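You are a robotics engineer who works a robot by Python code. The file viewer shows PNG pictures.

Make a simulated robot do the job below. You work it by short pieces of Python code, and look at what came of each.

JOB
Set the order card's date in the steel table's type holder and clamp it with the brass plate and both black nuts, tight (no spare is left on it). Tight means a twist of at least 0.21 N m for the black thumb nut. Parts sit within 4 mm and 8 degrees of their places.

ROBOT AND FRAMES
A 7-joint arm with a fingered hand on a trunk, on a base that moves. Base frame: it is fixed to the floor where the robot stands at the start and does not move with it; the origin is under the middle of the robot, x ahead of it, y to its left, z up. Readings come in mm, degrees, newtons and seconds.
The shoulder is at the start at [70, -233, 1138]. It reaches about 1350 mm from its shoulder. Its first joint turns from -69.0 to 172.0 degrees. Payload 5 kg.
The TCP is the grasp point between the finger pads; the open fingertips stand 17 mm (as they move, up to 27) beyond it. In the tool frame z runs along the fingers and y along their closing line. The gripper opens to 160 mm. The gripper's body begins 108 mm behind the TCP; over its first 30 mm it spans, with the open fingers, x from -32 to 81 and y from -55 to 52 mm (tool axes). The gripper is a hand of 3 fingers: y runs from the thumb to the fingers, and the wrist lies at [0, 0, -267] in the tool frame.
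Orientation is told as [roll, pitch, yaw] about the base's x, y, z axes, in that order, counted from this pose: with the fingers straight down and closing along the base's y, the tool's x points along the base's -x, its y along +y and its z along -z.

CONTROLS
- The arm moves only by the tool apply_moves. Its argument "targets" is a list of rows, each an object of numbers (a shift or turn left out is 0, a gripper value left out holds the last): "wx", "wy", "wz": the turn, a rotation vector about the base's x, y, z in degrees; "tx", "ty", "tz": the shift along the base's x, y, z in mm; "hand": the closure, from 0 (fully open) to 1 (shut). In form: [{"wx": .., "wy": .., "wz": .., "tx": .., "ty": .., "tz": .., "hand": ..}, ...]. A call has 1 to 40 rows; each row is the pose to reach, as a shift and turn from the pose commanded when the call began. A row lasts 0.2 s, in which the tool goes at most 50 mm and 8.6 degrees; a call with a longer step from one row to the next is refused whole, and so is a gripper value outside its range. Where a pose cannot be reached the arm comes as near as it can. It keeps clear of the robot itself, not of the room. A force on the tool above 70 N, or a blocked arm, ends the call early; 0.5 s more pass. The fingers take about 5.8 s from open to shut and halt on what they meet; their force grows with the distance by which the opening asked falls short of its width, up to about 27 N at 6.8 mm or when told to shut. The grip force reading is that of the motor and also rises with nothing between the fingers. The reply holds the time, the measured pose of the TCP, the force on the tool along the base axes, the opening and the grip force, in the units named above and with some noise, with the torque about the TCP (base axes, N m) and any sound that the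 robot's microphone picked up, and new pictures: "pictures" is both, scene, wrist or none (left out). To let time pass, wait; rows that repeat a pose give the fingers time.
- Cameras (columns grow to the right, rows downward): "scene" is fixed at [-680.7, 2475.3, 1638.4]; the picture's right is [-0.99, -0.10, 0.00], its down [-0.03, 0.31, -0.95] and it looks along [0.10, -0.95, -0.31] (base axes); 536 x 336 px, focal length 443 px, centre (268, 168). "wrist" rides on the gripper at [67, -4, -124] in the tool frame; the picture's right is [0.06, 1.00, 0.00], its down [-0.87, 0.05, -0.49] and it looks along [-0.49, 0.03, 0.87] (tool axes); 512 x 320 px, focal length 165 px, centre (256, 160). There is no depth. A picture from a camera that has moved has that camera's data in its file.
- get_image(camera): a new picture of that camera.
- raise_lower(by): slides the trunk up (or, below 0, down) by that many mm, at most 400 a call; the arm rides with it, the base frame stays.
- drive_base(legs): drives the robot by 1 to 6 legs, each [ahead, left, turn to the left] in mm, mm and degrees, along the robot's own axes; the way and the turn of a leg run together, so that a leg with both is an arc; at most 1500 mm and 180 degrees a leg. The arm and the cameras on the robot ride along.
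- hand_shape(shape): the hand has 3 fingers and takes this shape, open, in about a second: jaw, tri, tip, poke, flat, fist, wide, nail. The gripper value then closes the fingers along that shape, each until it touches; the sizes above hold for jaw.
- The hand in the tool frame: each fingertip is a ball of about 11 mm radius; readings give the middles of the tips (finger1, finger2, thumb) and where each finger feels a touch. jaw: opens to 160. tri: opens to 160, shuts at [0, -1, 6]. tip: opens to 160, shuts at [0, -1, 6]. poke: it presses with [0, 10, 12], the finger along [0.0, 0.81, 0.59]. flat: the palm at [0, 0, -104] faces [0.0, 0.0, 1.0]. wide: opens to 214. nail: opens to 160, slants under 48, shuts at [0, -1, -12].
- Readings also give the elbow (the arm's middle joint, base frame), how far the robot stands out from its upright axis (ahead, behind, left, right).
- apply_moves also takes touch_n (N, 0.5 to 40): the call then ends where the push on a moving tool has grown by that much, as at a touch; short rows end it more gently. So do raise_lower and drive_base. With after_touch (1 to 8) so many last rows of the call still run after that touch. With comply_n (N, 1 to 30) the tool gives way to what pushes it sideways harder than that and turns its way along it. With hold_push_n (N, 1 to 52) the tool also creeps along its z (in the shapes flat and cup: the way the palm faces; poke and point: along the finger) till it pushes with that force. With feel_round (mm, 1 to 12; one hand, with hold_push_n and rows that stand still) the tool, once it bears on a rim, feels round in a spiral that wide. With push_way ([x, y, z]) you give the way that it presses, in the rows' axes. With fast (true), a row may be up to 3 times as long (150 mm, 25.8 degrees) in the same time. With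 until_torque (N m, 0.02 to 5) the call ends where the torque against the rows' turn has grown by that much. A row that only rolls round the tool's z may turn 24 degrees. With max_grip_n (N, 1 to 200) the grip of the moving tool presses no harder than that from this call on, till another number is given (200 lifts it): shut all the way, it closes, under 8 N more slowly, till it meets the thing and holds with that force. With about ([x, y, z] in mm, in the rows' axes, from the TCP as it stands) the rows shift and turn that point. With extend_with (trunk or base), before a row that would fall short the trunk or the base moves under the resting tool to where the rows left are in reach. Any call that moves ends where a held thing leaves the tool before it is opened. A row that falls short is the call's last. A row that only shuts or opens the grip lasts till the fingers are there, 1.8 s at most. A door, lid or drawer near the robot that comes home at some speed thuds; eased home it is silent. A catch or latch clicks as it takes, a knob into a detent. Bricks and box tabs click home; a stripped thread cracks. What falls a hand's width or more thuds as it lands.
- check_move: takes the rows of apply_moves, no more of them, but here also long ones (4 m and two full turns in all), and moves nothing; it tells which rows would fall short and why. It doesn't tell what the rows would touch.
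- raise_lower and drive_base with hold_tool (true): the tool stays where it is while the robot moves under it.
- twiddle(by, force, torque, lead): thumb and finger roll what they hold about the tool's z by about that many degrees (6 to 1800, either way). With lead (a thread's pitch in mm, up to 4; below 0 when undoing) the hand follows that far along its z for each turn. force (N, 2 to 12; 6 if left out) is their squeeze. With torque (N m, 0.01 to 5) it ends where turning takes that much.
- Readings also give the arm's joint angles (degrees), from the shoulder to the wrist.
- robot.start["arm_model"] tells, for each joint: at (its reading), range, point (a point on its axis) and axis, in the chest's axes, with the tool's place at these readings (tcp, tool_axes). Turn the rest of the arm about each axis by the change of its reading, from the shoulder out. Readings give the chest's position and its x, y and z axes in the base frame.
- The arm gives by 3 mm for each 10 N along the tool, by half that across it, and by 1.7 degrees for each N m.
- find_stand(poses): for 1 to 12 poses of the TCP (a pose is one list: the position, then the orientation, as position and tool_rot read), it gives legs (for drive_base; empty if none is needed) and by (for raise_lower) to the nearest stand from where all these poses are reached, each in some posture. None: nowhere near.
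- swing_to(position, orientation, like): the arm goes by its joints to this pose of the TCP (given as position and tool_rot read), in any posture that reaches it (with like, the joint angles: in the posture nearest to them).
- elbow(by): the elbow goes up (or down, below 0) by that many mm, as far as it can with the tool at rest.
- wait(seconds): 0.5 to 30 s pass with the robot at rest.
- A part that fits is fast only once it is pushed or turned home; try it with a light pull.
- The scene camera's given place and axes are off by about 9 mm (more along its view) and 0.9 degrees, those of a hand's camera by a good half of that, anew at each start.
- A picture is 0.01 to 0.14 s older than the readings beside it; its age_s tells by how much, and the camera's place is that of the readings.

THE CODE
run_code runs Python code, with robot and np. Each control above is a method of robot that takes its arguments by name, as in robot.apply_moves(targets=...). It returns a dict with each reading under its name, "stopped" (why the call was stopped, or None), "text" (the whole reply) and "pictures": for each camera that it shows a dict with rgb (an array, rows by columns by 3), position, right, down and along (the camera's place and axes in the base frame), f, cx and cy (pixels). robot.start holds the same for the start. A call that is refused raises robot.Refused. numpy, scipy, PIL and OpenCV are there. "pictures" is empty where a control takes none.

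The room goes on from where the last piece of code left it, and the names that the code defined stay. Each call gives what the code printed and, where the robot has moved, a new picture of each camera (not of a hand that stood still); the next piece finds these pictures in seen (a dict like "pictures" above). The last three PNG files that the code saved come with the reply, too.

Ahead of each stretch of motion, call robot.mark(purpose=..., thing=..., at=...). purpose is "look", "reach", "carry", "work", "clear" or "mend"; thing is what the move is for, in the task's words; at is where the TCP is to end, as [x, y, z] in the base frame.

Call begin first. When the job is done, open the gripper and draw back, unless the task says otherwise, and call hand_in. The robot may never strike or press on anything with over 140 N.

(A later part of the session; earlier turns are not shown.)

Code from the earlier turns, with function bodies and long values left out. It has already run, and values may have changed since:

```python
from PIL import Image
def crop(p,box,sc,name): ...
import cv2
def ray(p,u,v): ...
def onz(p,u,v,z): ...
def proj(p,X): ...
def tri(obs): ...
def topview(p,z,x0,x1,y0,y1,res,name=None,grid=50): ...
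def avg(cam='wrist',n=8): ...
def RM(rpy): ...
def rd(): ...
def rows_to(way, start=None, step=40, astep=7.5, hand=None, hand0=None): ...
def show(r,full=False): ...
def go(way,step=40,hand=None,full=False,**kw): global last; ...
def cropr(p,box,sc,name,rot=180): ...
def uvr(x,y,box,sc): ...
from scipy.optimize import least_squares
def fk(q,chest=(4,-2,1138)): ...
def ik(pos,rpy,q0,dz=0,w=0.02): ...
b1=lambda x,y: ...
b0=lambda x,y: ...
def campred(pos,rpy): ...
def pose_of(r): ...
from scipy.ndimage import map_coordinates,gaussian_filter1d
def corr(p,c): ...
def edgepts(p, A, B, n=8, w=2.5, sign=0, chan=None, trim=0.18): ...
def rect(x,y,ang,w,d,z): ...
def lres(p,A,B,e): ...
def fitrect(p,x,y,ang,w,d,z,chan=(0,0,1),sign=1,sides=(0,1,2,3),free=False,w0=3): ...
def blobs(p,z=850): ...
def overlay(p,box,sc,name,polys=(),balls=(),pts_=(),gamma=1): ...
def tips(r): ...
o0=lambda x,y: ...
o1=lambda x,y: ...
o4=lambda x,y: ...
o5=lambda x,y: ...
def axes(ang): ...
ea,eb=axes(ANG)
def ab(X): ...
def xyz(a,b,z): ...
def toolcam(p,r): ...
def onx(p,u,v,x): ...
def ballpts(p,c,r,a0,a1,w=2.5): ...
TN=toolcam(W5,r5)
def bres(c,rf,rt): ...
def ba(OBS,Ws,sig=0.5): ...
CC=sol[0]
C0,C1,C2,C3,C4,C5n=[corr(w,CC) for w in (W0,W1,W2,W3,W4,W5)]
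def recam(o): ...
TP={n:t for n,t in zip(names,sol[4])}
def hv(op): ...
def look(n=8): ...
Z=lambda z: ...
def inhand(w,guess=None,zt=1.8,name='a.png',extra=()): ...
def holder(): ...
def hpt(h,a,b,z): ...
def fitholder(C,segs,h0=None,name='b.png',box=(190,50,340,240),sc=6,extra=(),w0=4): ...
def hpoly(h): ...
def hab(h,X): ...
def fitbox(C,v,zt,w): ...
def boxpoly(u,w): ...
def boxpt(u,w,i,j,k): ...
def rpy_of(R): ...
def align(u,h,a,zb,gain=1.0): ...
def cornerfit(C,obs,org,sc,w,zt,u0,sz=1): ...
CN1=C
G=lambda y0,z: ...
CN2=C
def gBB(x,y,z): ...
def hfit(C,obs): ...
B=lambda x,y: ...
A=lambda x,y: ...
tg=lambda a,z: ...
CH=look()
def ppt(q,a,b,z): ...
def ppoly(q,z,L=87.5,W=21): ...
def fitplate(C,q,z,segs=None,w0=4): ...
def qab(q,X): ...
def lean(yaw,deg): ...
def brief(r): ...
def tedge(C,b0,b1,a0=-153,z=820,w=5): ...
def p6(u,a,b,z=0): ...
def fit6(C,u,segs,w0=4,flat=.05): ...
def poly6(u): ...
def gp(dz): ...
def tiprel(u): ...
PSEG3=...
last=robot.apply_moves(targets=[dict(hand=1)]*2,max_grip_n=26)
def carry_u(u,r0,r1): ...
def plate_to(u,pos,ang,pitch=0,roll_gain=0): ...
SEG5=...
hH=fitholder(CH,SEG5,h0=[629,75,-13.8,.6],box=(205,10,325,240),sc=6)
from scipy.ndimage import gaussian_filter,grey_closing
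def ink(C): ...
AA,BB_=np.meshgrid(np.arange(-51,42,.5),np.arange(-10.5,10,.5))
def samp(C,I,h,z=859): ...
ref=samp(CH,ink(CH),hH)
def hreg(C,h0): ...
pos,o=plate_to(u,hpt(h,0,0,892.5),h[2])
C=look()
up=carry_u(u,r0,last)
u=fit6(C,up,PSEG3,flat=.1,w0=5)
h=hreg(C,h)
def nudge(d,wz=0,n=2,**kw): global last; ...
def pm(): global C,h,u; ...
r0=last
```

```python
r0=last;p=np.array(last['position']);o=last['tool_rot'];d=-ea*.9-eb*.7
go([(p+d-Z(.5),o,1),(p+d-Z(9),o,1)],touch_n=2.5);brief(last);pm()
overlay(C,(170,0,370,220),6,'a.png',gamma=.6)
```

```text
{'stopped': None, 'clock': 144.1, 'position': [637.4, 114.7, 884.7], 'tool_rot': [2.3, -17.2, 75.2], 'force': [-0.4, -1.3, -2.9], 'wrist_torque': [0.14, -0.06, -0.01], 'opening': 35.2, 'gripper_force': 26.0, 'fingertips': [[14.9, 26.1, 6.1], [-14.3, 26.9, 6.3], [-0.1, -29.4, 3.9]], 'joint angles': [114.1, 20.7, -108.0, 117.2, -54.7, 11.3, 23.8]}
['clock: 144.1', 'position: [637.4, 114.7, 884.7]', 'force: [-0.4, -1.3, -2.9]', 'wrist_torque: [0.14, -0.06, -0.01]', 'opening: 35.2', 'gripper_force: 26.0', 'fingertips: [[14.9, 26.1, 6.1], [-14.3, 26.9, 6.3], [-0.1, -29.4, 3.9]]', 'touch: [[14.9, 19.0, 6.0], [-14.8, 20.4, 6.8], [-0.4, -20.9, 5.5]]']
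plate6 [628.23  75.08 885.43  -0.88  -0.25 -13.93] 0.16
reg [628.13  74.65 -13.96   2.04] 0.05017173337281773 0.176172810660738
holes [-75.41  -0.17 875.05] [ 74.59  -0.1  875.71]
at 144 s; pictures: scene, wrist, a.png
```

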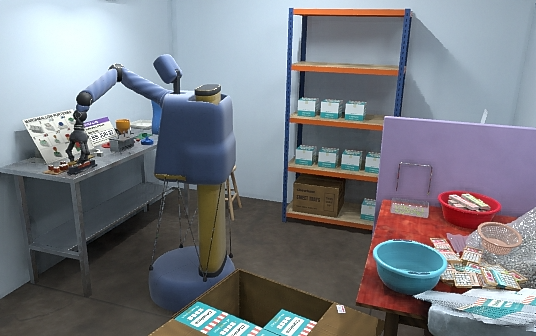

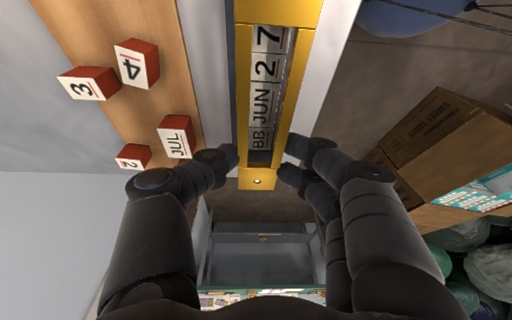

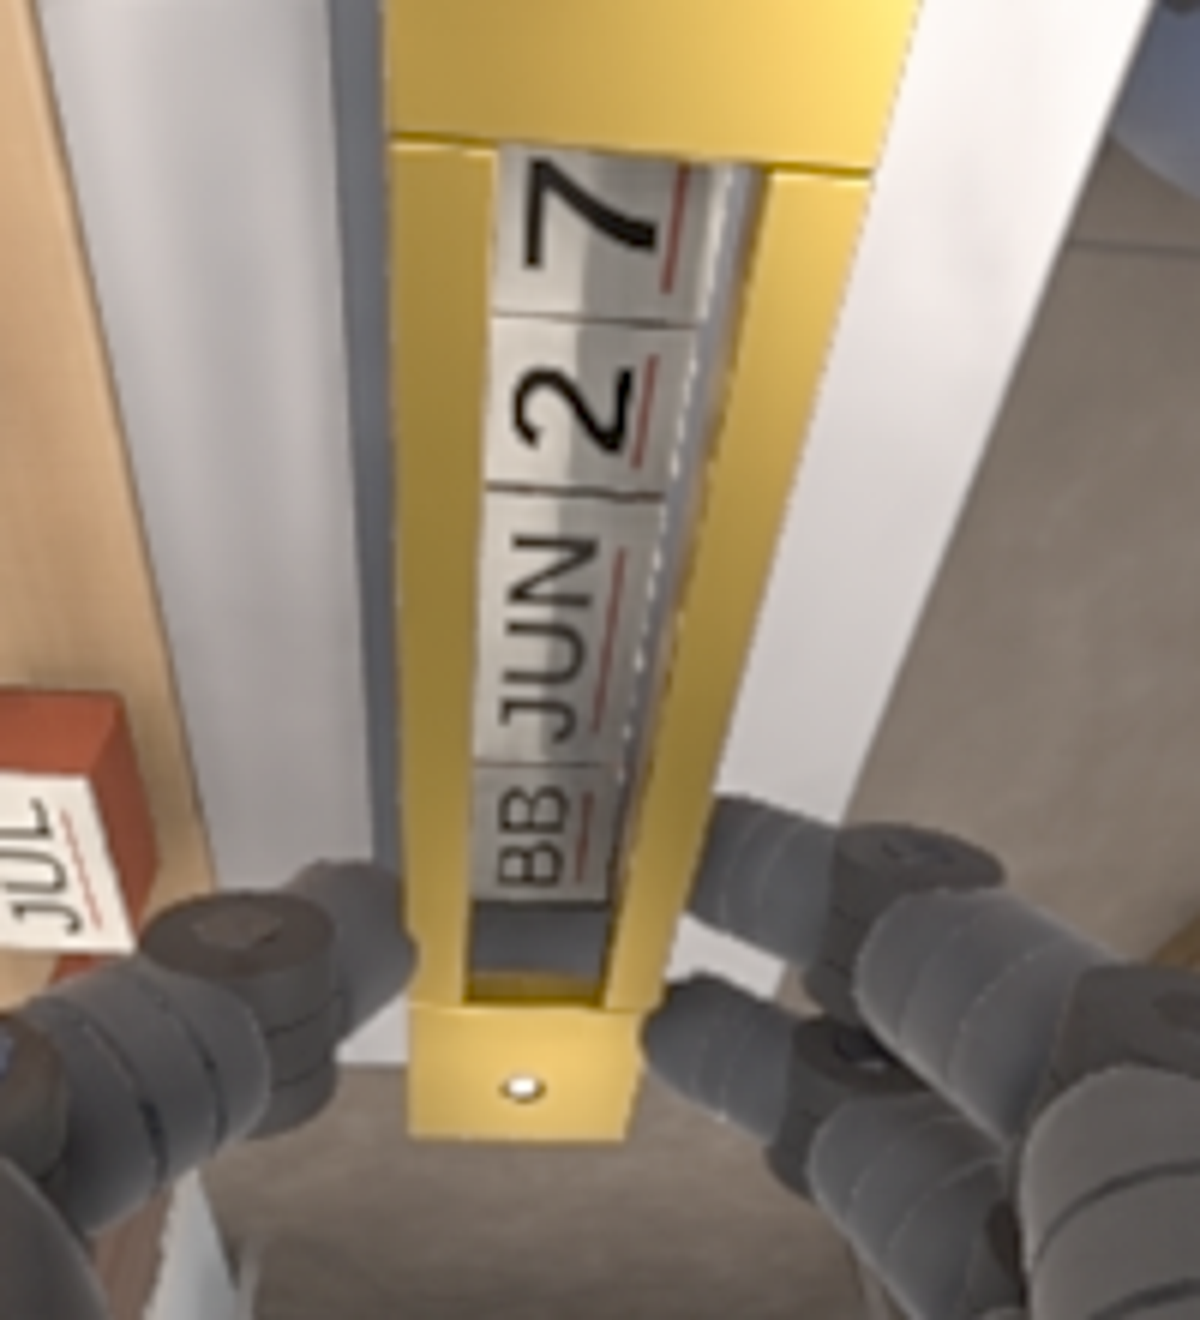

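```python
r0=last;p=np.array(last['position']);o=last['tool_rot']
go([(p+ea*.3-Z(11),o,2.8),(p+ea*.3-Z(19),o,1.3)],touch_n=4);brief(last);pm()
if hab(h,u[:3])[2]<869.5:
    robot.mark(purpose='clear',thing='brass plate',at=(np.array(last['position'])+Z(45)).tolist())
    last=robot.apply_moves(targets=[dict(hand=hv(50))]);brief(last);r0=last;pm()
overlay(C,(170,0,370,220),5,'a.png',gamma=.6)
ims=[]
for CX,c in ((CN1,(291,61)),(CN2,(307,57)),(C4,(270,123)),(C3,(414,123))):
    s_=30 if CX in () or CX is CN1 or CX is CN2 else 15
    a=(255*(CX['rgb']/255.)**.5).astype(np.uint8)[c[1]-s_:c[1]+s_,c[0]-s_:c[0]+s_];ims.append(cv2.resize(a,(600,600),interpolation=cv2.INTER_CUBIC))
Image.fromarray(np.vstack([np.hstack(ims[:2]),np.hstack(ims[2:])])).save('b.png')
```

```text
{'stopped': "stopped in row 11: the force on the tool changed by as much as was asked; the commanded pose now lies on the row's line, as far along as the tool got", 'clock': 146.9, 'position': [637.5, 114.9, 869.6], 'tool_rot': [2.3, -17.2, 75.2], 'force': [0.2, -0.2, -1.0], 'wrist_torque': [0.16, -0.02, -0.03], 'opening': 35.3, 'gripper_force': 25.6, 'fingertips': [[14.9, 26.1, 6.1], [-14.3, 26.9, 6.3], [-0.1, -29.4, 3.9]], 'joint angles': [113.2, 20.4, -109.0, 117.2, -53.8, 10.1, 23.5]}
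['clock: 146.9', 'position: [637.5, 114.9, 869.6]', 'force: [0.2, -0.2, -1.0]', 'wrist_torque: [0.16, -0.02, -0.03]', 'opening: 35.3', 'gripper_force: 25.6', 'fingertips: [[14.9, 26.1, 6.1], [-14.3, 26.9, 6.3], [-0.1, -29.4, 3.9]]', 'touch: [[14.8, 19.6, 6.1], [-15.7, 20.2, 7.1], [-0.4, -20.7, 5.7]]', "stopped in row 11: the force on the tool changed by as much as was asked; the commanded pose now lies on the row's line, as far along as the tool got"]
plate6 [629.65  74.31 868.99   0.68  -0.55 -13.75] 0.15
reg [629.69  73.98 -13.9    1.05] 0.06309075322864285 0.176172810660738
holes [-75.23  -0.23 859.22] [ 74.76   0.17 860.66]
['clock: 148.0', 'position: [636.5, 114.6, 868.2]', 'force: [-0.8, -0.1, -0.1]', 'mean force: [-0.35, -0.26, -0.17]', 'wrist_torque: [0.0, 0.01, 0.0]', 'opening: 49.5', 'gripper_force: 0.0', 'fingertips: [[15.2, 37.0, 7.1], [-14.7, 35.1, 6.1], [0.1, -36.8, 5.2]]']
plate6 [628.36  74.2  867.82   0.61  -0.48 -13.9 ] 0.16
reg [628.27  73.95 -14.09  -0.12] 0.06477440576266337 0.176172810660738
holes [-75.19  -0.14 859.32] [ 74.8    0.36 860.56]
at 148 s; pictures: scene, wrist, a.png, b.png
```

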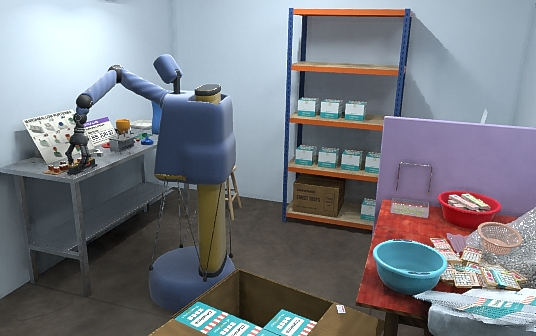

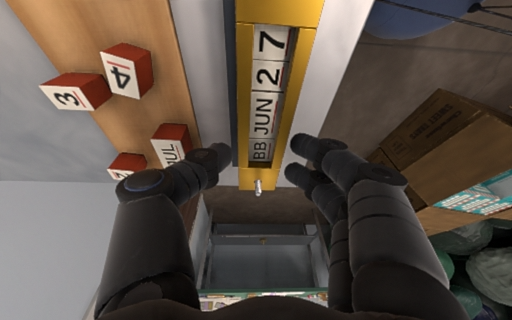

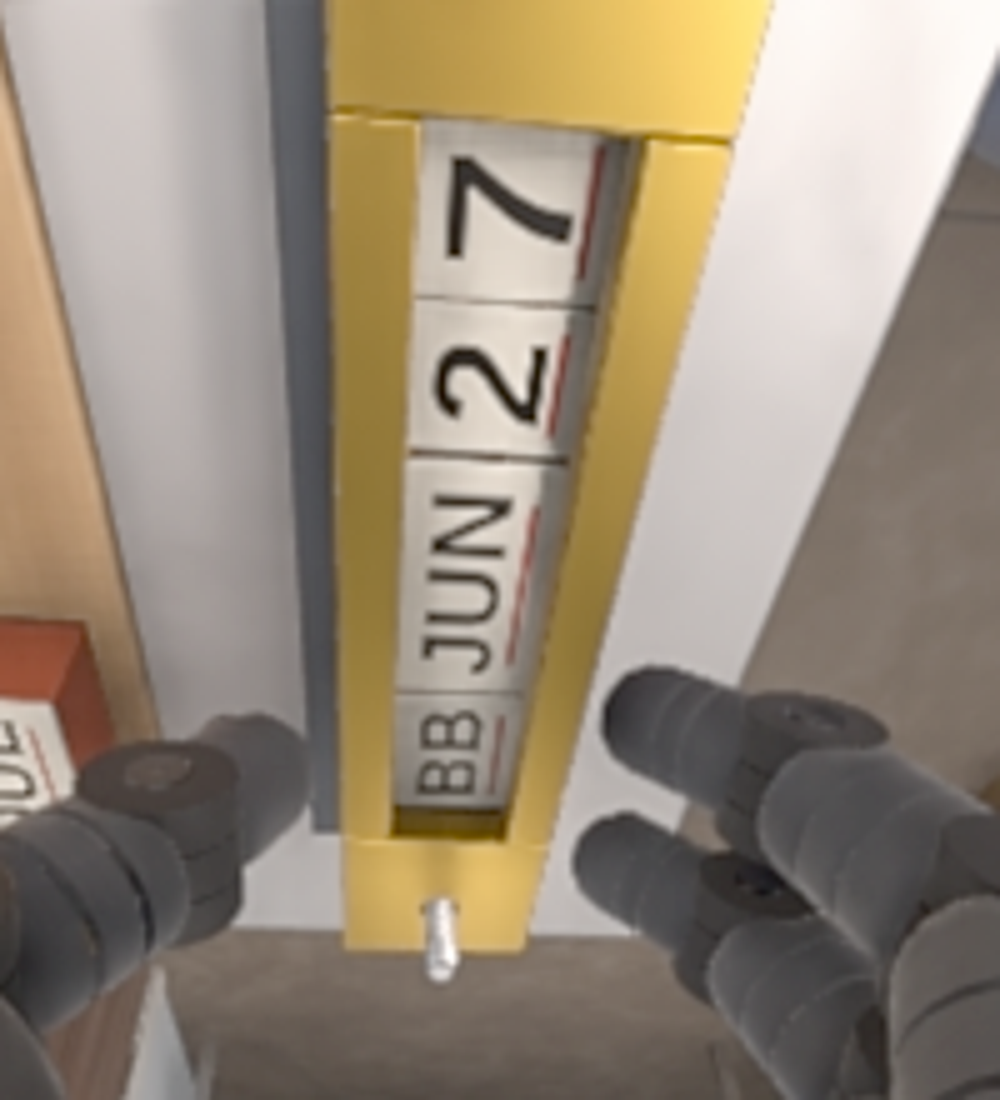

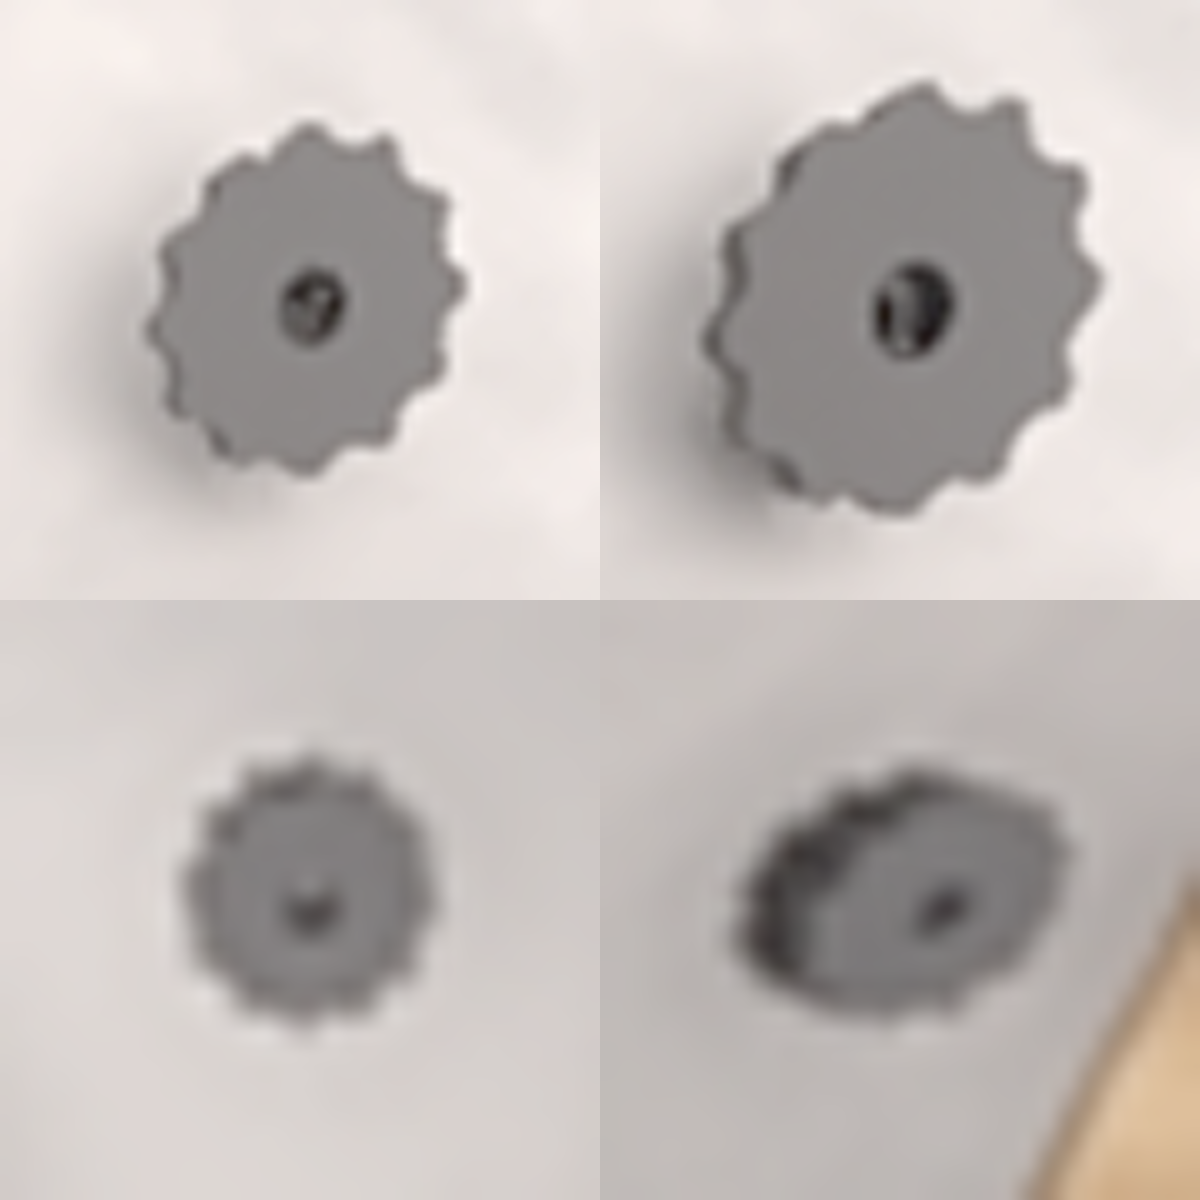

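```python
N1,e=tri([(CN1,261+31.2,31+30.8),(CN2,277+31.3,27+31.1),(C4,255+310/20,108+312/20),(C3,399+342/20,108+310/20),(C1,170+89/7,60+578/7),(C0,463/5,30+414/5)]);print(N1,e,ab(N1))
for x,y in((312,121),(468,287),(306,478),(161,325),(438,240),(350,447)): print(np.linalg.norm(onz(CN1,261+x/10,31+y/10,N1[2])-onz(CN1,292.2,61.8,N1[2])))
def circ(c,r,n=36): return [np.array(c)+[r*np.cos(t),r*np.sin(t),0] for t in np.linspace(0,6.283,n)]
c3=onz(C3,399+342/20,108+310/20,N1[2])
overlay(C3,(399,108,429,138),25,'a.png',polys=[circ(c3,14.5),circ(c3*[1,1,0]+Z(821),14.5)],gamma=.5)
overlay(C4,(0,80,40,120),25,'b.png',gamma=.7)
print(tri([(C3,209.7,115.8),(C4,9.5,100.5),(C2,168.5,112)]))
print('ring',tri([(C4,226,112),(C1,140,134.5),(C3,380,115.5)]),tri([(C4,226.5,171),(C2,319,171.5)]))
```

```text
[ 691.8 -130.5  837.6] [[0.7, -0.8], [0.8, -2.6], [0.2, -0.2], [0.2, -0.3], [0.2, 0.4], [0.8, 0.6]] [183.86 111.1  837.6 ]
13.983776194542578
13.982925544190108
13.866632347502392
13.659437835029973
11.87136600332052
12.192210841642149
(array([ 560.7, -551.6,  892.7]), [[2.9, -0.4], [2.4, 0.5], [-4.3, -0.2]])
ring (array([ 652.2, -215.9,  843.4]), [[0.4, 0.6], [-0.4, -0.4], [-0.1, -0.2]]) (array([ 783.4, -250.5,  847.4]), [[0.0, -1.1], [0.0, 1.0]])
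at 148 s; pictures: a.png, b.png
```

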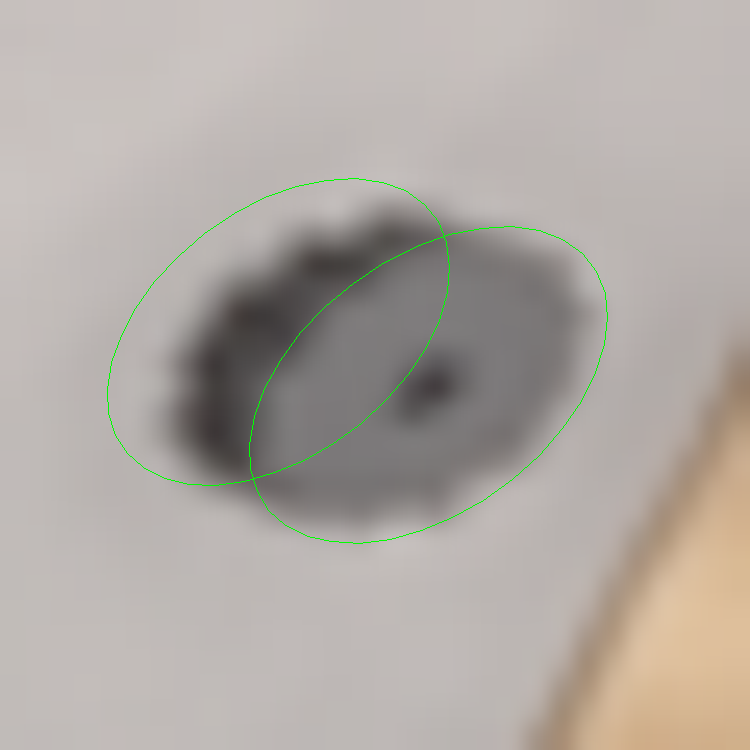

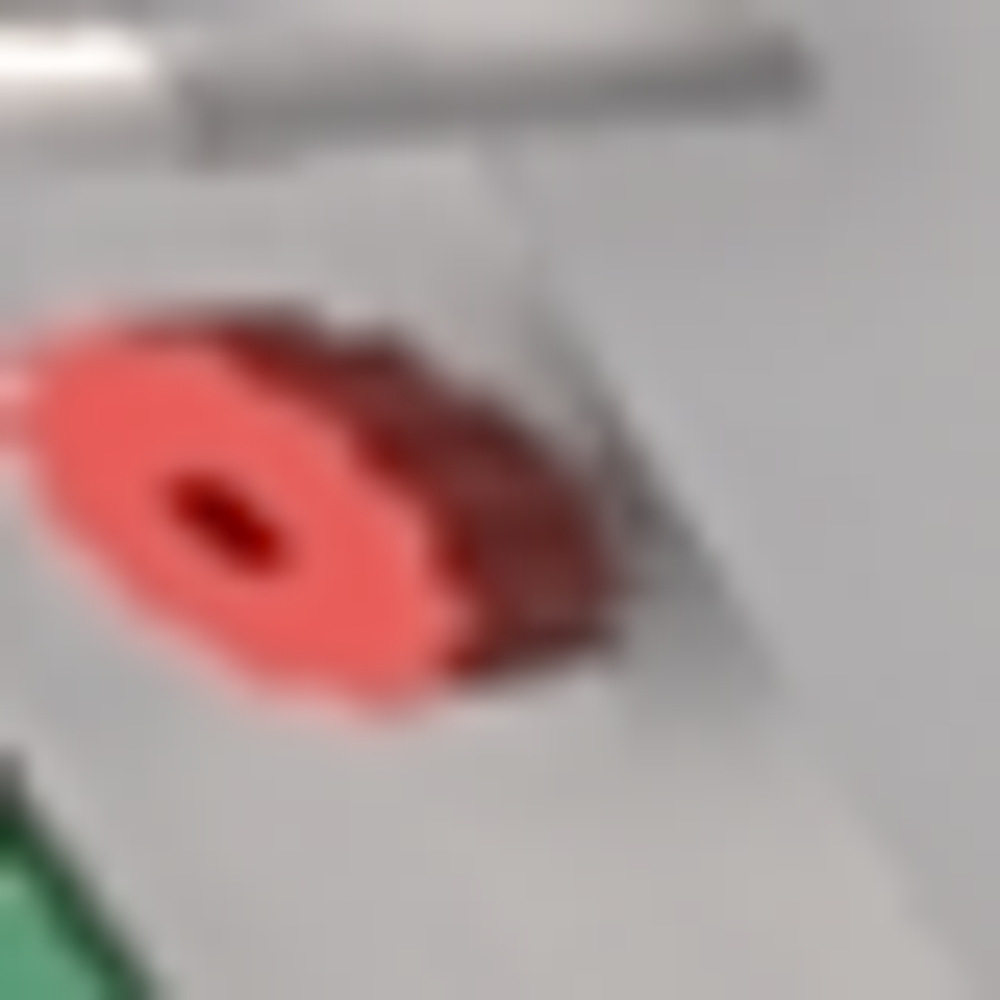

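```python
p=np.array(last['position']);o=last['tool_rot'];ON=lean(76,.5)
gn=lambda c,z,O:np.array([c[0],c[1],z])-RM(O)@[0,3,0]*[1,1,0]
robot.mark(purpose='reach',thing='first black nut',at=gn(N1,839,ON).tolist())
rows=rows_to([(p+Z(20),o,10),(p+Z(48)+ea*15,[1,-10,75.5],16),(gn(N1,912,ON)-ea*40-eb*20,ON,35),(gn(N1,890,ON),ON,20),(gn(N1,868,ON),ON,6)],(p,o))
for r_ in rows[4:]: r_['hand']=hv(36)
last=robot.apply_moves(targets=rows);show(last)
C=look()
def darkc(C,uv,r=5):
    g=C['rgb'].astype(float).mean(2);uv=np.array(uv,float)
    for it in range(4):
        Y,X=np.mgrid[:320,:512]+.5;d=np.hypot(X-uv[0],Y-uv[1]);bg=np.median(g[(d>r)&(d<r+2.5)]);w=np.clip((bg-g)/bg-.1,0,.3)*(d<r)
        uv=np.array([(w*X).sum(),(w*Y).sum()])/w.sum()
    return uv
uv=darkc(C,proj(C,N1));n1=onz(C,*uv,837);print(uv,n1)
overlay(C,(200,90,320,200),10,'a.png',polys=[circ(n1,14),circ(n1,3),circ(n1-Z(10),14)],gamma=.5)
```

```text
{'stopped': None, 'clock': 151.9, 'position': [694.5, -129.8, 868.4], 'tool_rot': [0.5, -0.1, 76.4], 'force': [0.0, 0.4, 0.3], 'wrist_torque': [0.03, 0.0, -0.02], 'opening': 36.3, 'gripper_force': 0.1, 'fingertips': [[15.2, 28.4, 6.7], [-14.6, 29.2, 6.2], [0.4, -29.3, 4.8]], 'joint angles': [121.0, 30.5, -121.2, 114.3, -66.2, 18.4, 4.0]}
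[262.61 146.31] [ 691.58 -129.63  837.  ]
at 152 s; pictures: scene, wrist, a.png
```

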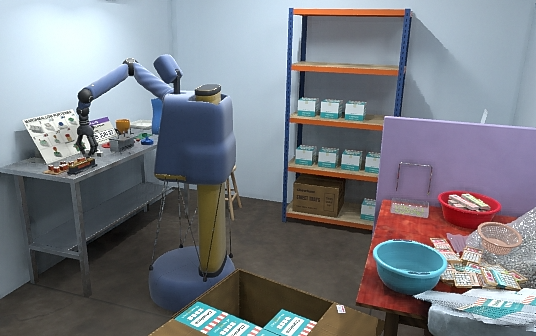

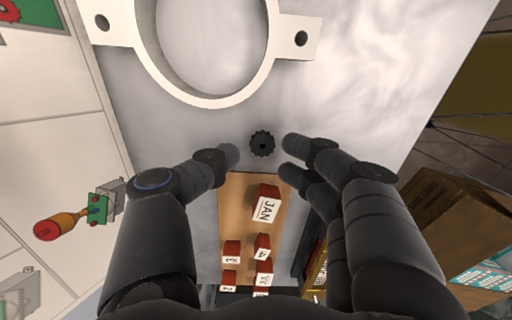

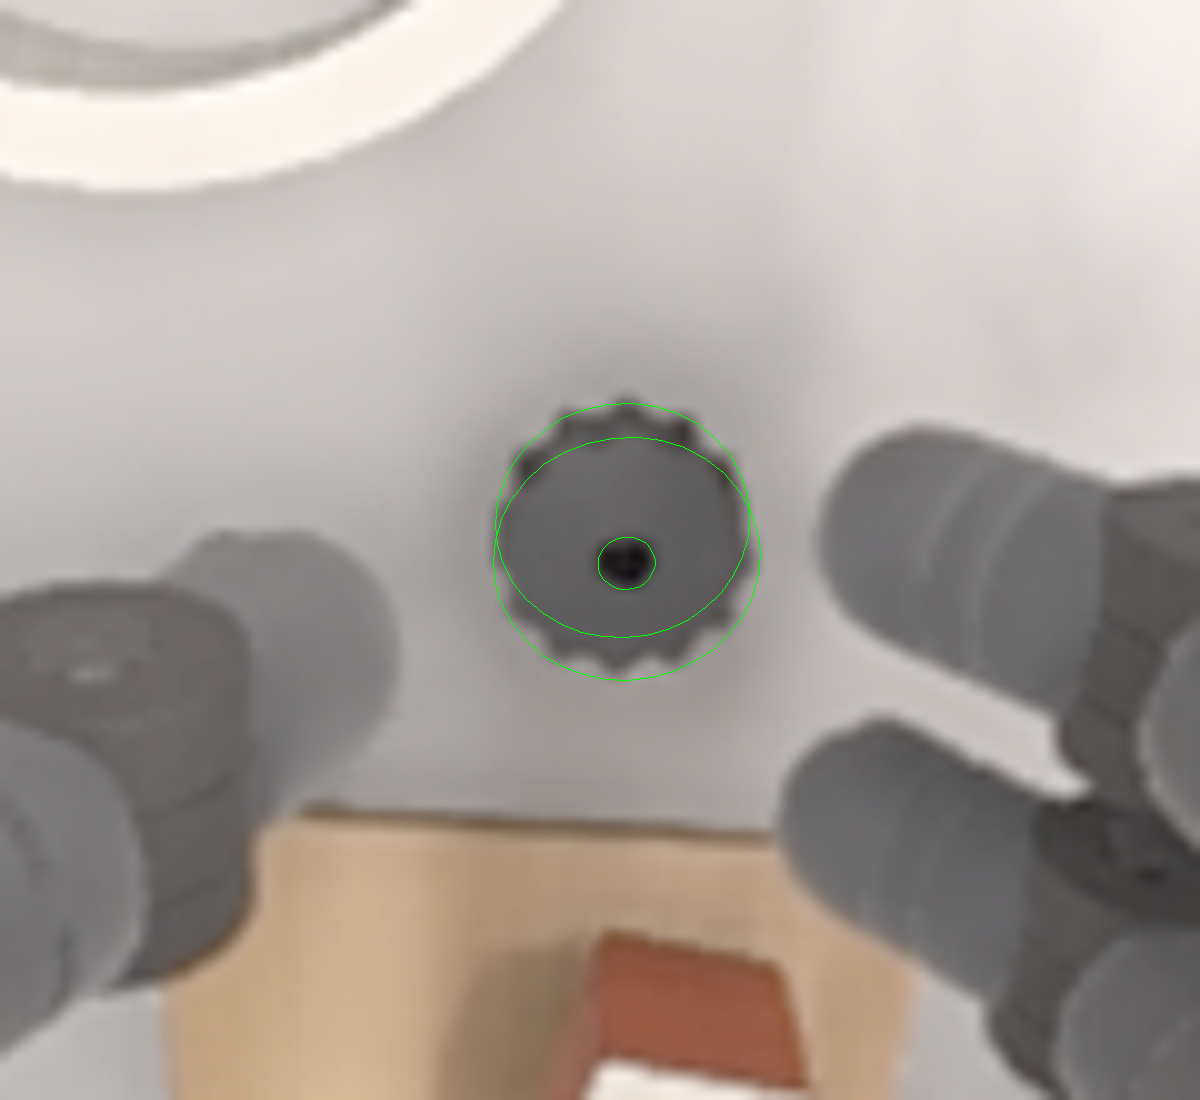

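```python
n1=onz(C,*uv,836);ON=[0,0,76.2]
go([(gn(n1,846,ON),ON,5),(gn(n1,836,ON),ON,1.5)],touch_n=2);brief(last)
C=look()
uv=darkc(C,proj(C,n1));TC=toolcam(C,last);print(uv,TC['position'])
TC0=corr(TN,CC)
def tcam(C): q=dict(TC0);q['rgb']=C['rgb'];return q
for z in (1,2.3,4): print(onz(TC0,*uv,z))
n=onz(TC0,*uv,2.3)
overlay(tcam(C),(200,90,320,200),10,'a.png',polys=[circ(n,14),circ(n,3),circ(n+Z(10),14)],gamma=.5)
```

```text
{'stopped': "stopped in row 12: the force on the tool changed by as much as was asked; the commanded pose now lies on the row's line, as far along as the tool got", 'clock': 154.8, 'position': [696.5, -130.8, 839.5], 'tool_rot': [-0.1, 0.1, 76.2], 'force': [0.1, -0.2, 0.8], 'wrist_torque': [0.01, 0.0, 0.04], 'opening': 36.3, 'gripper_force': 0.1, 'fingertips': [[15.2, 28.4, 6.7], [-14.1, 28.0, 6.3], [0.4, -29.3, 4.8]], 'joint angles': [118.6, 30.2, -121.8, 114.3, -65.4, 15.4, 4.3]}
['clock: 154.8', 'position: [696.5, -130.8, 839.5]', 'force: [0.1, -0.2, 0.8]', 'wrist_torque: [0.01, 0.0, 0.04]', 'opening: 36.3', 'gripper_force: 0.1', 'fingertips: [[15.2, 28.4, 6.7], [-14.1, 28.0, 6.3], [0.4, -29.3, 4.8]]', 'touch: [-, [-17.2, 26.9, 18.4], [-4.3, -34.3, 19.2]]', "stopped in row 12: the force on the tool changed by as much as was asked; the commanded pose now lies on the row's line, as far along as the tool got"]
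[265.41 159.94] [  73.03  -10.12 -127.83]
[0.19 4.01 1.  ]
[-0.53  4.14  2.3 ]
[-1.47  4.32  4.  ]
at 155 s; pictures: scene, wrist, a.png
```

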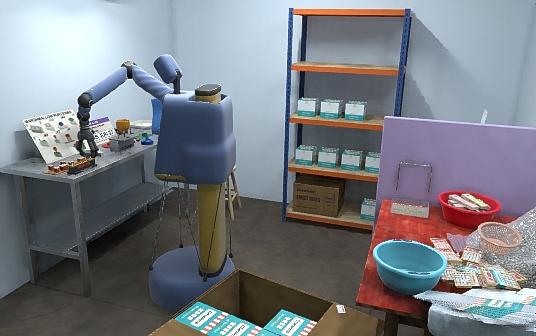

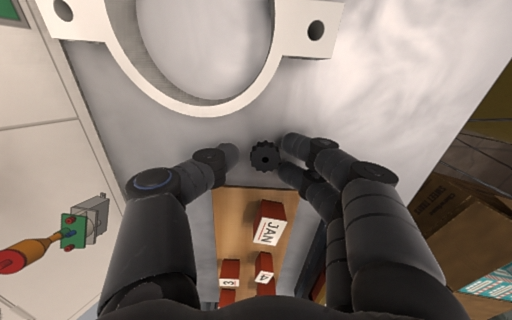

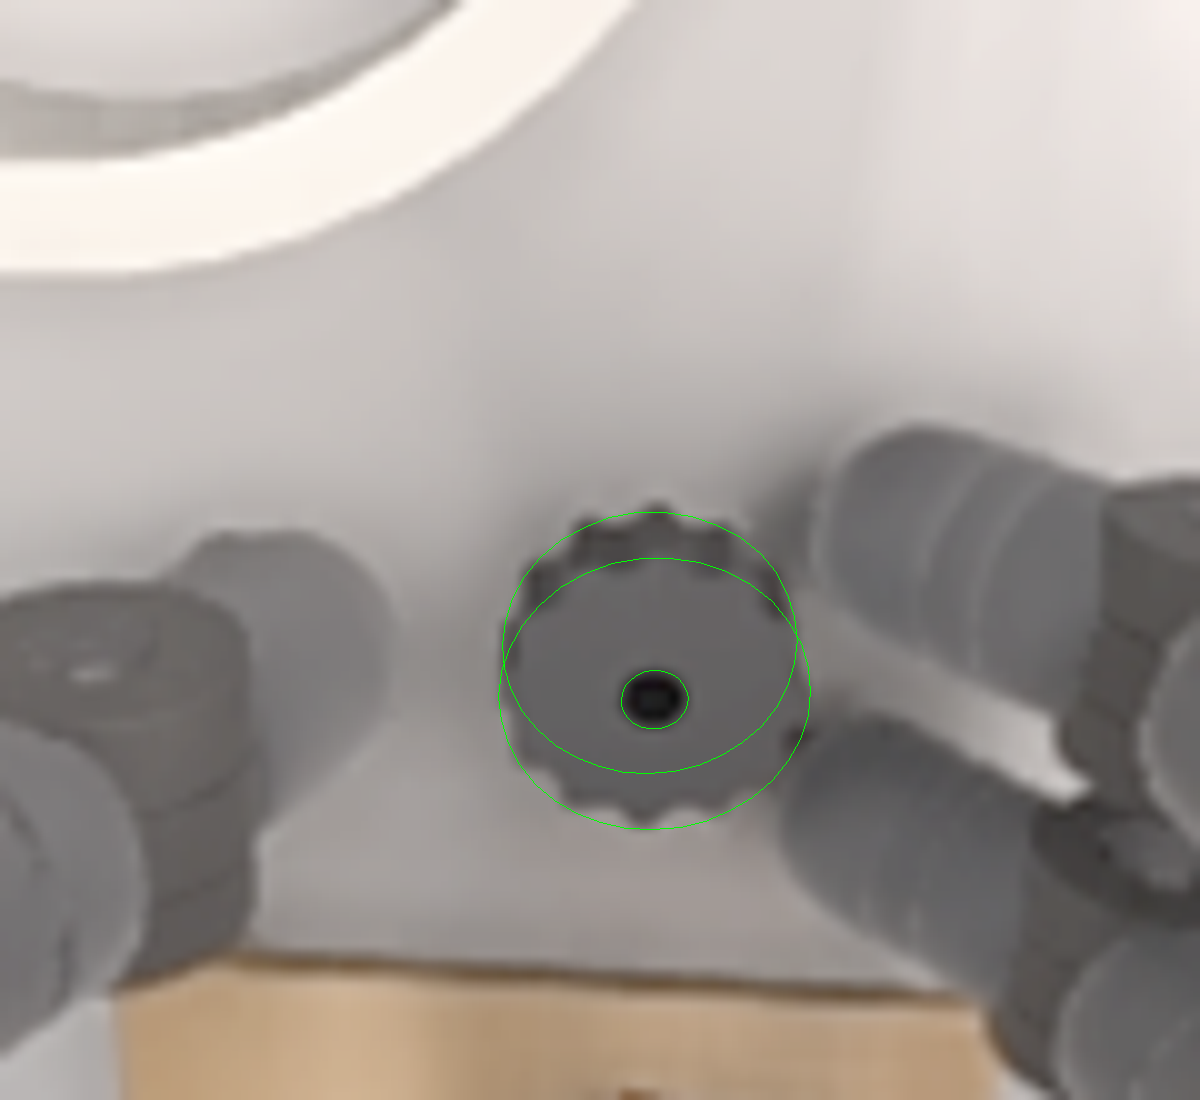

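```python
CNa=C
last=robot.apply_moves(targets=[dict(hand=1)]*2,max_grip_n=8);brief(last)
C=look();uv=darkc(C,uv);n=onz(TC0,*uv,2.5);print(n)
overlay(tcam(C),(200,90,320,200),10,'a.png',polys=[circ(n,14),circ(n,3),circ(n+Z(10),14)],gamma=.5)
```

```text
['clock: 156.6', 'position: [696.5, -130.8, 839.2]', 'force: [0.4, 0.5, 0.8]', 'mean force: [0.08, 0.02, 1.27]', 'wrist_torque: [0.01, 0.04, -0.01]', 'opening: 18.0', 'gripper_force: 8.1', 'fingertips: [[15.3, 20.5, 6.3], [-14.1, 17.2, 5.9], [0.3, -19.1, 3.7]]', 'touch: [[9.9, 13.3, 5.6], [-8.1, 12.6, 5.9], [-1.2, -10.3, 4.5]]']
[-0.18  3.64  2.5 ]
at 157 s; pictures: scene, wrist, a.png
```

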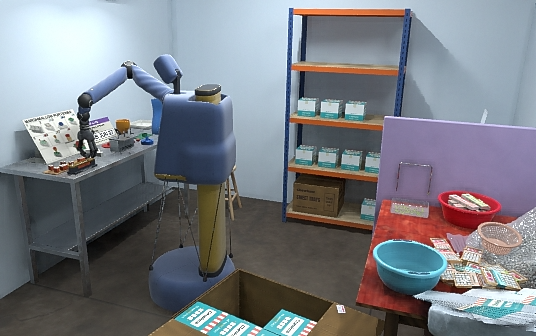

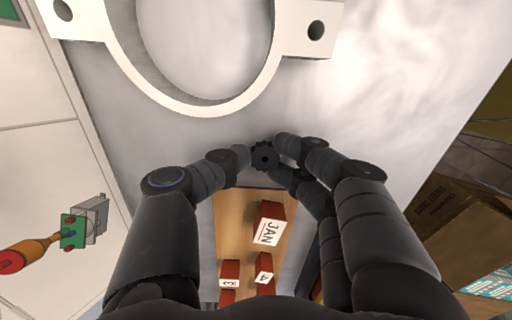

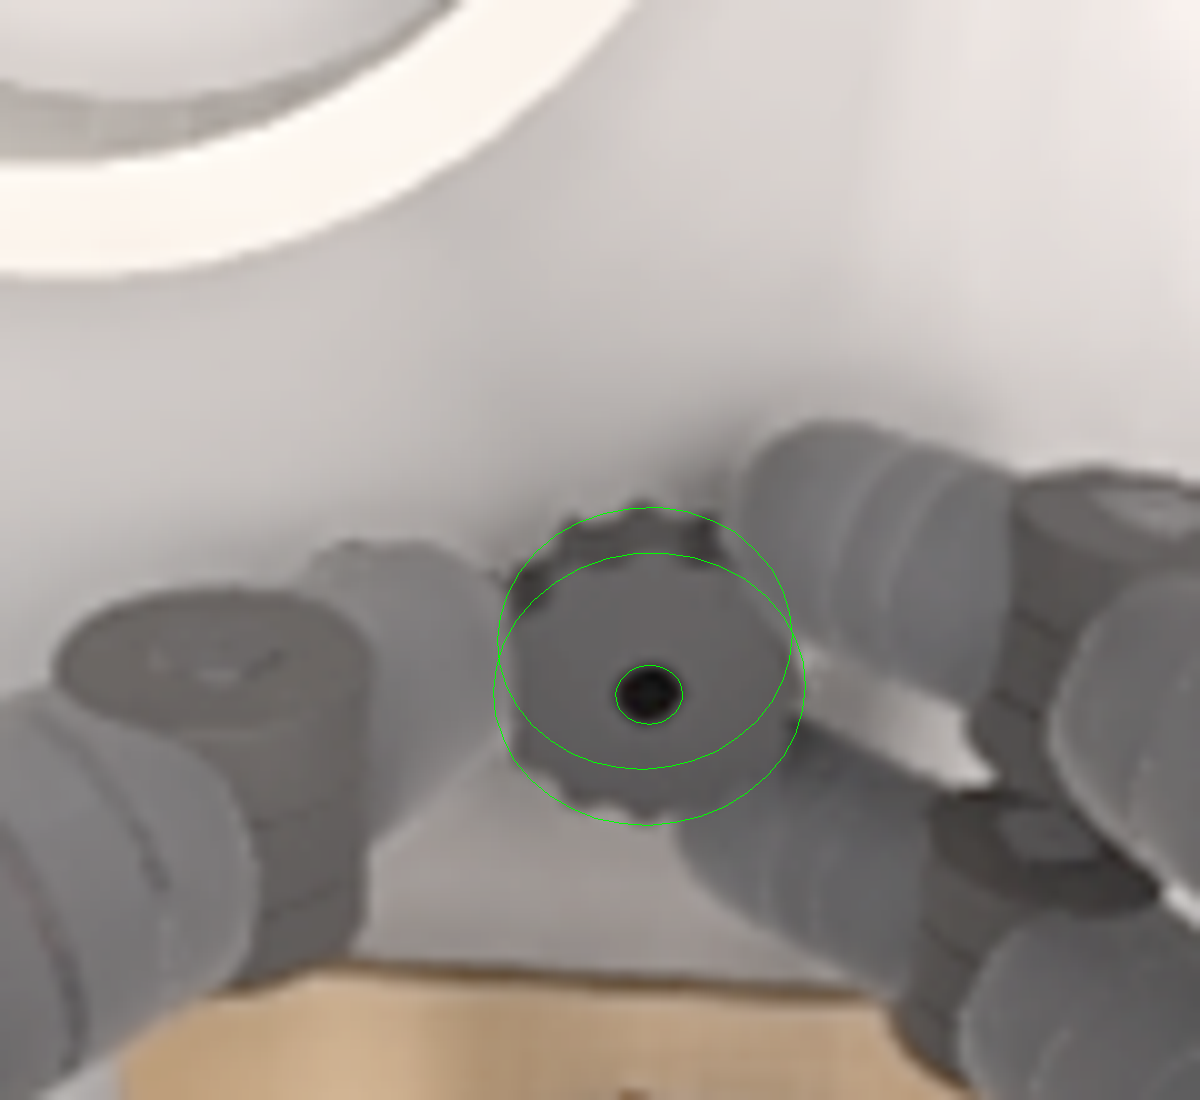

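```python
CNb=C;NOFF=np.array([0.3,3.4,0])
p=np.array(last['position']);o=last['tool_rot'];HH=np.array([628.9,74.3,-13.95,1.2]);SR=hpt(HH,75,0,0)*[1,1,0];SL=hpt(HH,-75,0,0)*[1,1,0]
gs=lambda S,z,yaw:S+Z(z)-RM([0,0,yaw])@NOFF
way=[(p+Z(14),o,7),(p+Z(60),[0,0,91],25),(gs(SR,935,200)+ea*15+eb*15,[0,0,211],20),(gs(SR,922,226),[0,0,226],10),(gs(SR,908,226),[0,0,226],4)]
rows=rows_to(way,(p,o),astep=8.3);print(len(rows));t=robot.check_move(targets=rows)['text'];print(t)
if 'every row' in t:
    robot.mark(purpose='carry',thing='first black nut',at=gs(SR,899,226).tolist())
    last=robot.apply_moves(targets=rows);show(last,True)
    C=look();uv=darkc(C,uv);print(onz(TC0,*uv,2))
    overlay(C,(190,70,340,220),8,'a.png',polys=[circ(SR+Z(868.5),4),circ(SR+Z(883),3)],gamma=.5)
```

```text
26
every row is in reach
fingertips at the last pose, as now bent (base frame): [[632.0, 0.0, 902.0], [609.0, -20.0, 902.0], [593.0, 17.0, 904.0]]
clock: 162.2
position: [607.5, 2.7, 907.8]
tool_rot: [-0.3, -0.1, -134.2]
force: [0.0, 0.4, -0.6]
wrist_torque: [0.02, 0.0, -0.02]
opening: 17.2
gripper_force: 7.7
shape: tip
fingertips: [[15.3, 20.5, 6.3], [-14.1, 17.2, 5.9], [-0.2, -19.4, 5.3]]
touch: [[9.2, 13.6, 6.4], [-7.9, 12.8, 6.1], [-0.9, -9.0, 5.3]]
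joint angles: [130.1, 16.8, -122.4, 121.3, -54.3, 23.4, -125.0]
elbow: [499.1, -363.6, 1476.2]
joints allow a turn about the tool's z of: [300.0, -50.0]
trunk travel left (down, up): [-529.0, 411.0]
robot x, y, heading: [-1.0, 1.2, -0.1]
stands out: [678.0, 280.0, 280.0, 459.0]
chest position: [4.8, -2.0, 1138.3]
chest axes: [[1.0, 0.0, -0.0043], [0.0, 1.0, 0.0024], [0.0043, -0.0024, 1.0]]
[0.42 3.48 2.  ]
at 162 s; pictures: scene, wrist, a.png
```

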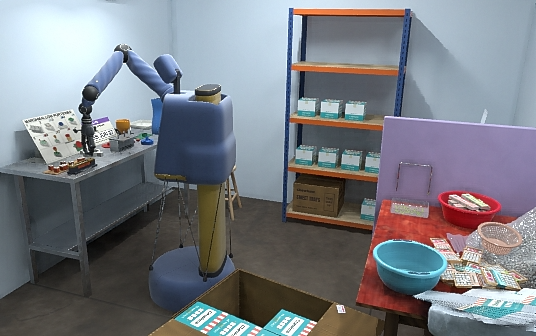

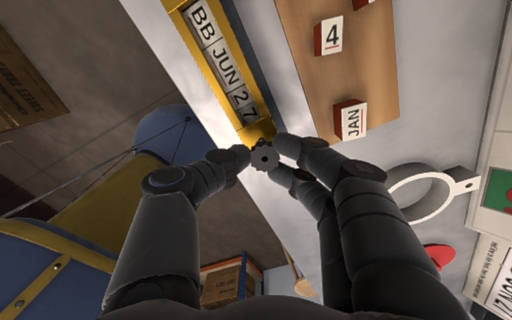

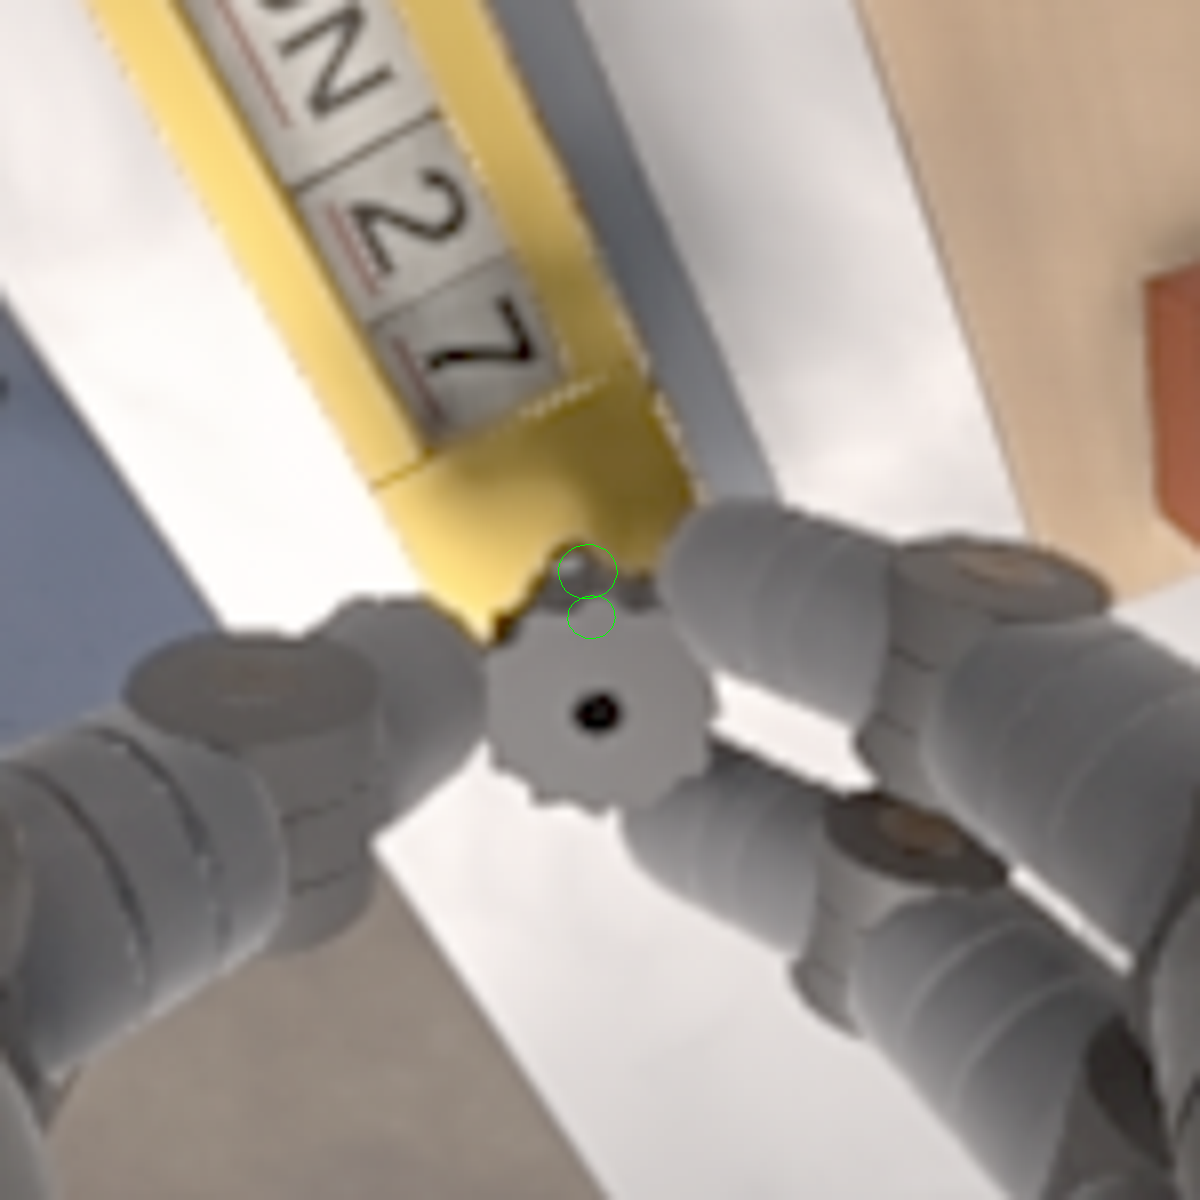

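```python
def t2w(C,X):
    Rc=np.array([C['right'],C['down'],C['along']]).T;Rt=np.array([TC0['right'],TC0['down'],TC0['along']]).T
    return C['position']+Rc@np.linalg.inv(Rt)@(np.array(X)-TC0['position'])
AA,BB_=np.meshgrid(np.arange(-50,50,.5),np.arange(-6.5,7.5,.5));ref=samp(CH,ink(CH),hH)
h=hreg(C,HH)
PS4=[((-45,19.5),(55,19.5)),((-45,-19.5),(60,-19.5)),((-53,-8),(-53,8))]
qq=fitplate(C,h[:3],867.5+h[3],PS4);print('plate centre',hab(h,[qq[0],qq[1],0]),'hole',hab(h,ppt(qq,75,0,0)))
n=onz(TC0,*uv,2)
print('nut top',hab(h,t2w(C,n)),'bottom',hab(h,t2w(C,n+Z(16.5))),'tcp',t2w(C,[0,0,0]))
overlay(C,(160,0,320,190),6,'a.png',polys=ppoly(h,867.5+h[3],90,19.5)+[circ(t2w(C,n),14),circ(t2w(C,n+Z(10)),14)],gamma=.5)
```

```text
reg [627.86  75.03 -14.01   1.54] 0.07450137531783083 0.2013205563836685
plate [628.04  75.28 -14.14] 0.6067467360397941
plate centre [-0.29  0.11 -1.54] hole [74.71 -0.06 -1.54]
nut top [ 76.12   0.92 905.01] bottom [ 76.18   0.83 888.51] tcp [607.56   3.09 908.56]
at 162 s; pictures: a.png
```

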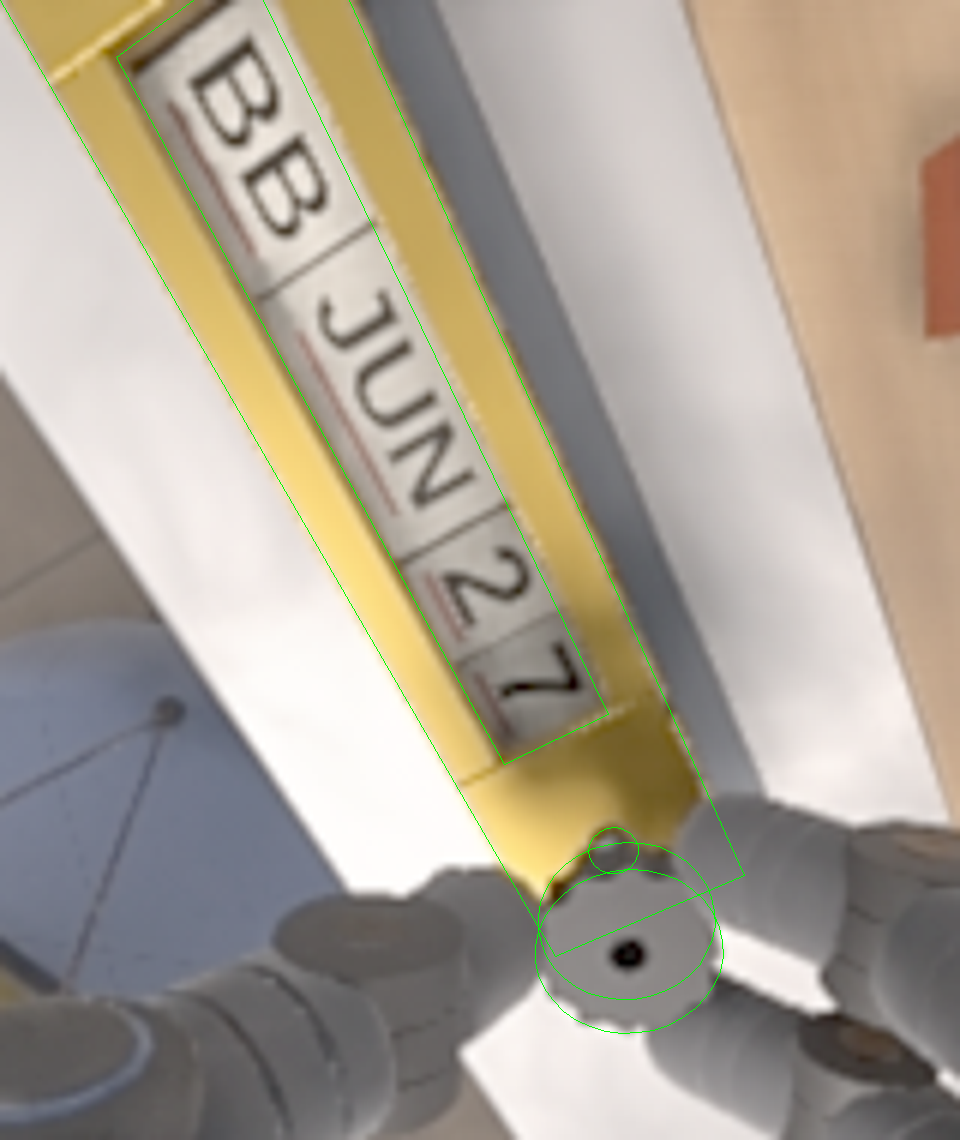

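```python
def nm(name='a.png'):
    global C,h,uv,n
    C=look();h=hreg(C,h);uv=darkc(C,uv);n=onz(TC0,*uv,2)
    print('n',n,'nut top',hab(h,t2w(C,n)),'tcp',hab(h,t2w(C,[0,0,0])))
    overlay(C,(200,90,320,200),9,name,gamma=.5)
p=np.array(last['position']);o=last['tool_rot'];d=-ea*1.1-eb*.8
go([(p+d-Z(2),o,1.5),(p+d-Z(14),o,1.2)],touch_n=2);brief(last);nm()
```

```text
{'stopped': None, 'clock': 165.0, 'position': [606.7, 5.3, 894.4], 'tool_rot': [-0.3, -0.2, -134.3], 'force': [0.2, -2.0, -0.2], 'wrist_torque': [-0.03, -0.04, -0.02], 'opening': 17.0, 'gripper_force': 7.9, 'fingertips': [[15.3, 20.5, 6.3], [-14.1, 17.2, 5.9], [-0.2, -19.4, 5.3]], 'joint angles': [129.0, 16.4, -122.6, 121.3, -54.1, 22.2, -124.7]}
['clock: 165.0', 'position: [606.7, 5.3, 894.4]', 'force: [0.2, -2.0, -0.2]', 'wrist_torque: [-0.03, -0.04, -0.02]', 'opening: 17.0', 'gripper_force: 7.9', 'fingertips: [[15.3, 20.5, 6.3], [-14.1, 17.2, 5.9], [-0.2, -19.4, 5.3]]', 'touch: [[9.9, 13.3, 5.4], [-8.1, 13.0, 5.8], [-0.9, -8.7, 5.0]]']
reg [626.91  74.98 -14.06   1.33] 0.08031137959448374 0.2013205563836685
n [0.35 3.65 2.  ] nut top [ 74.59   0.18 892.22] tcp [ 73.03  -3.14 894.23]
at 165 s; pictures: scene, wrist, a.png
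```

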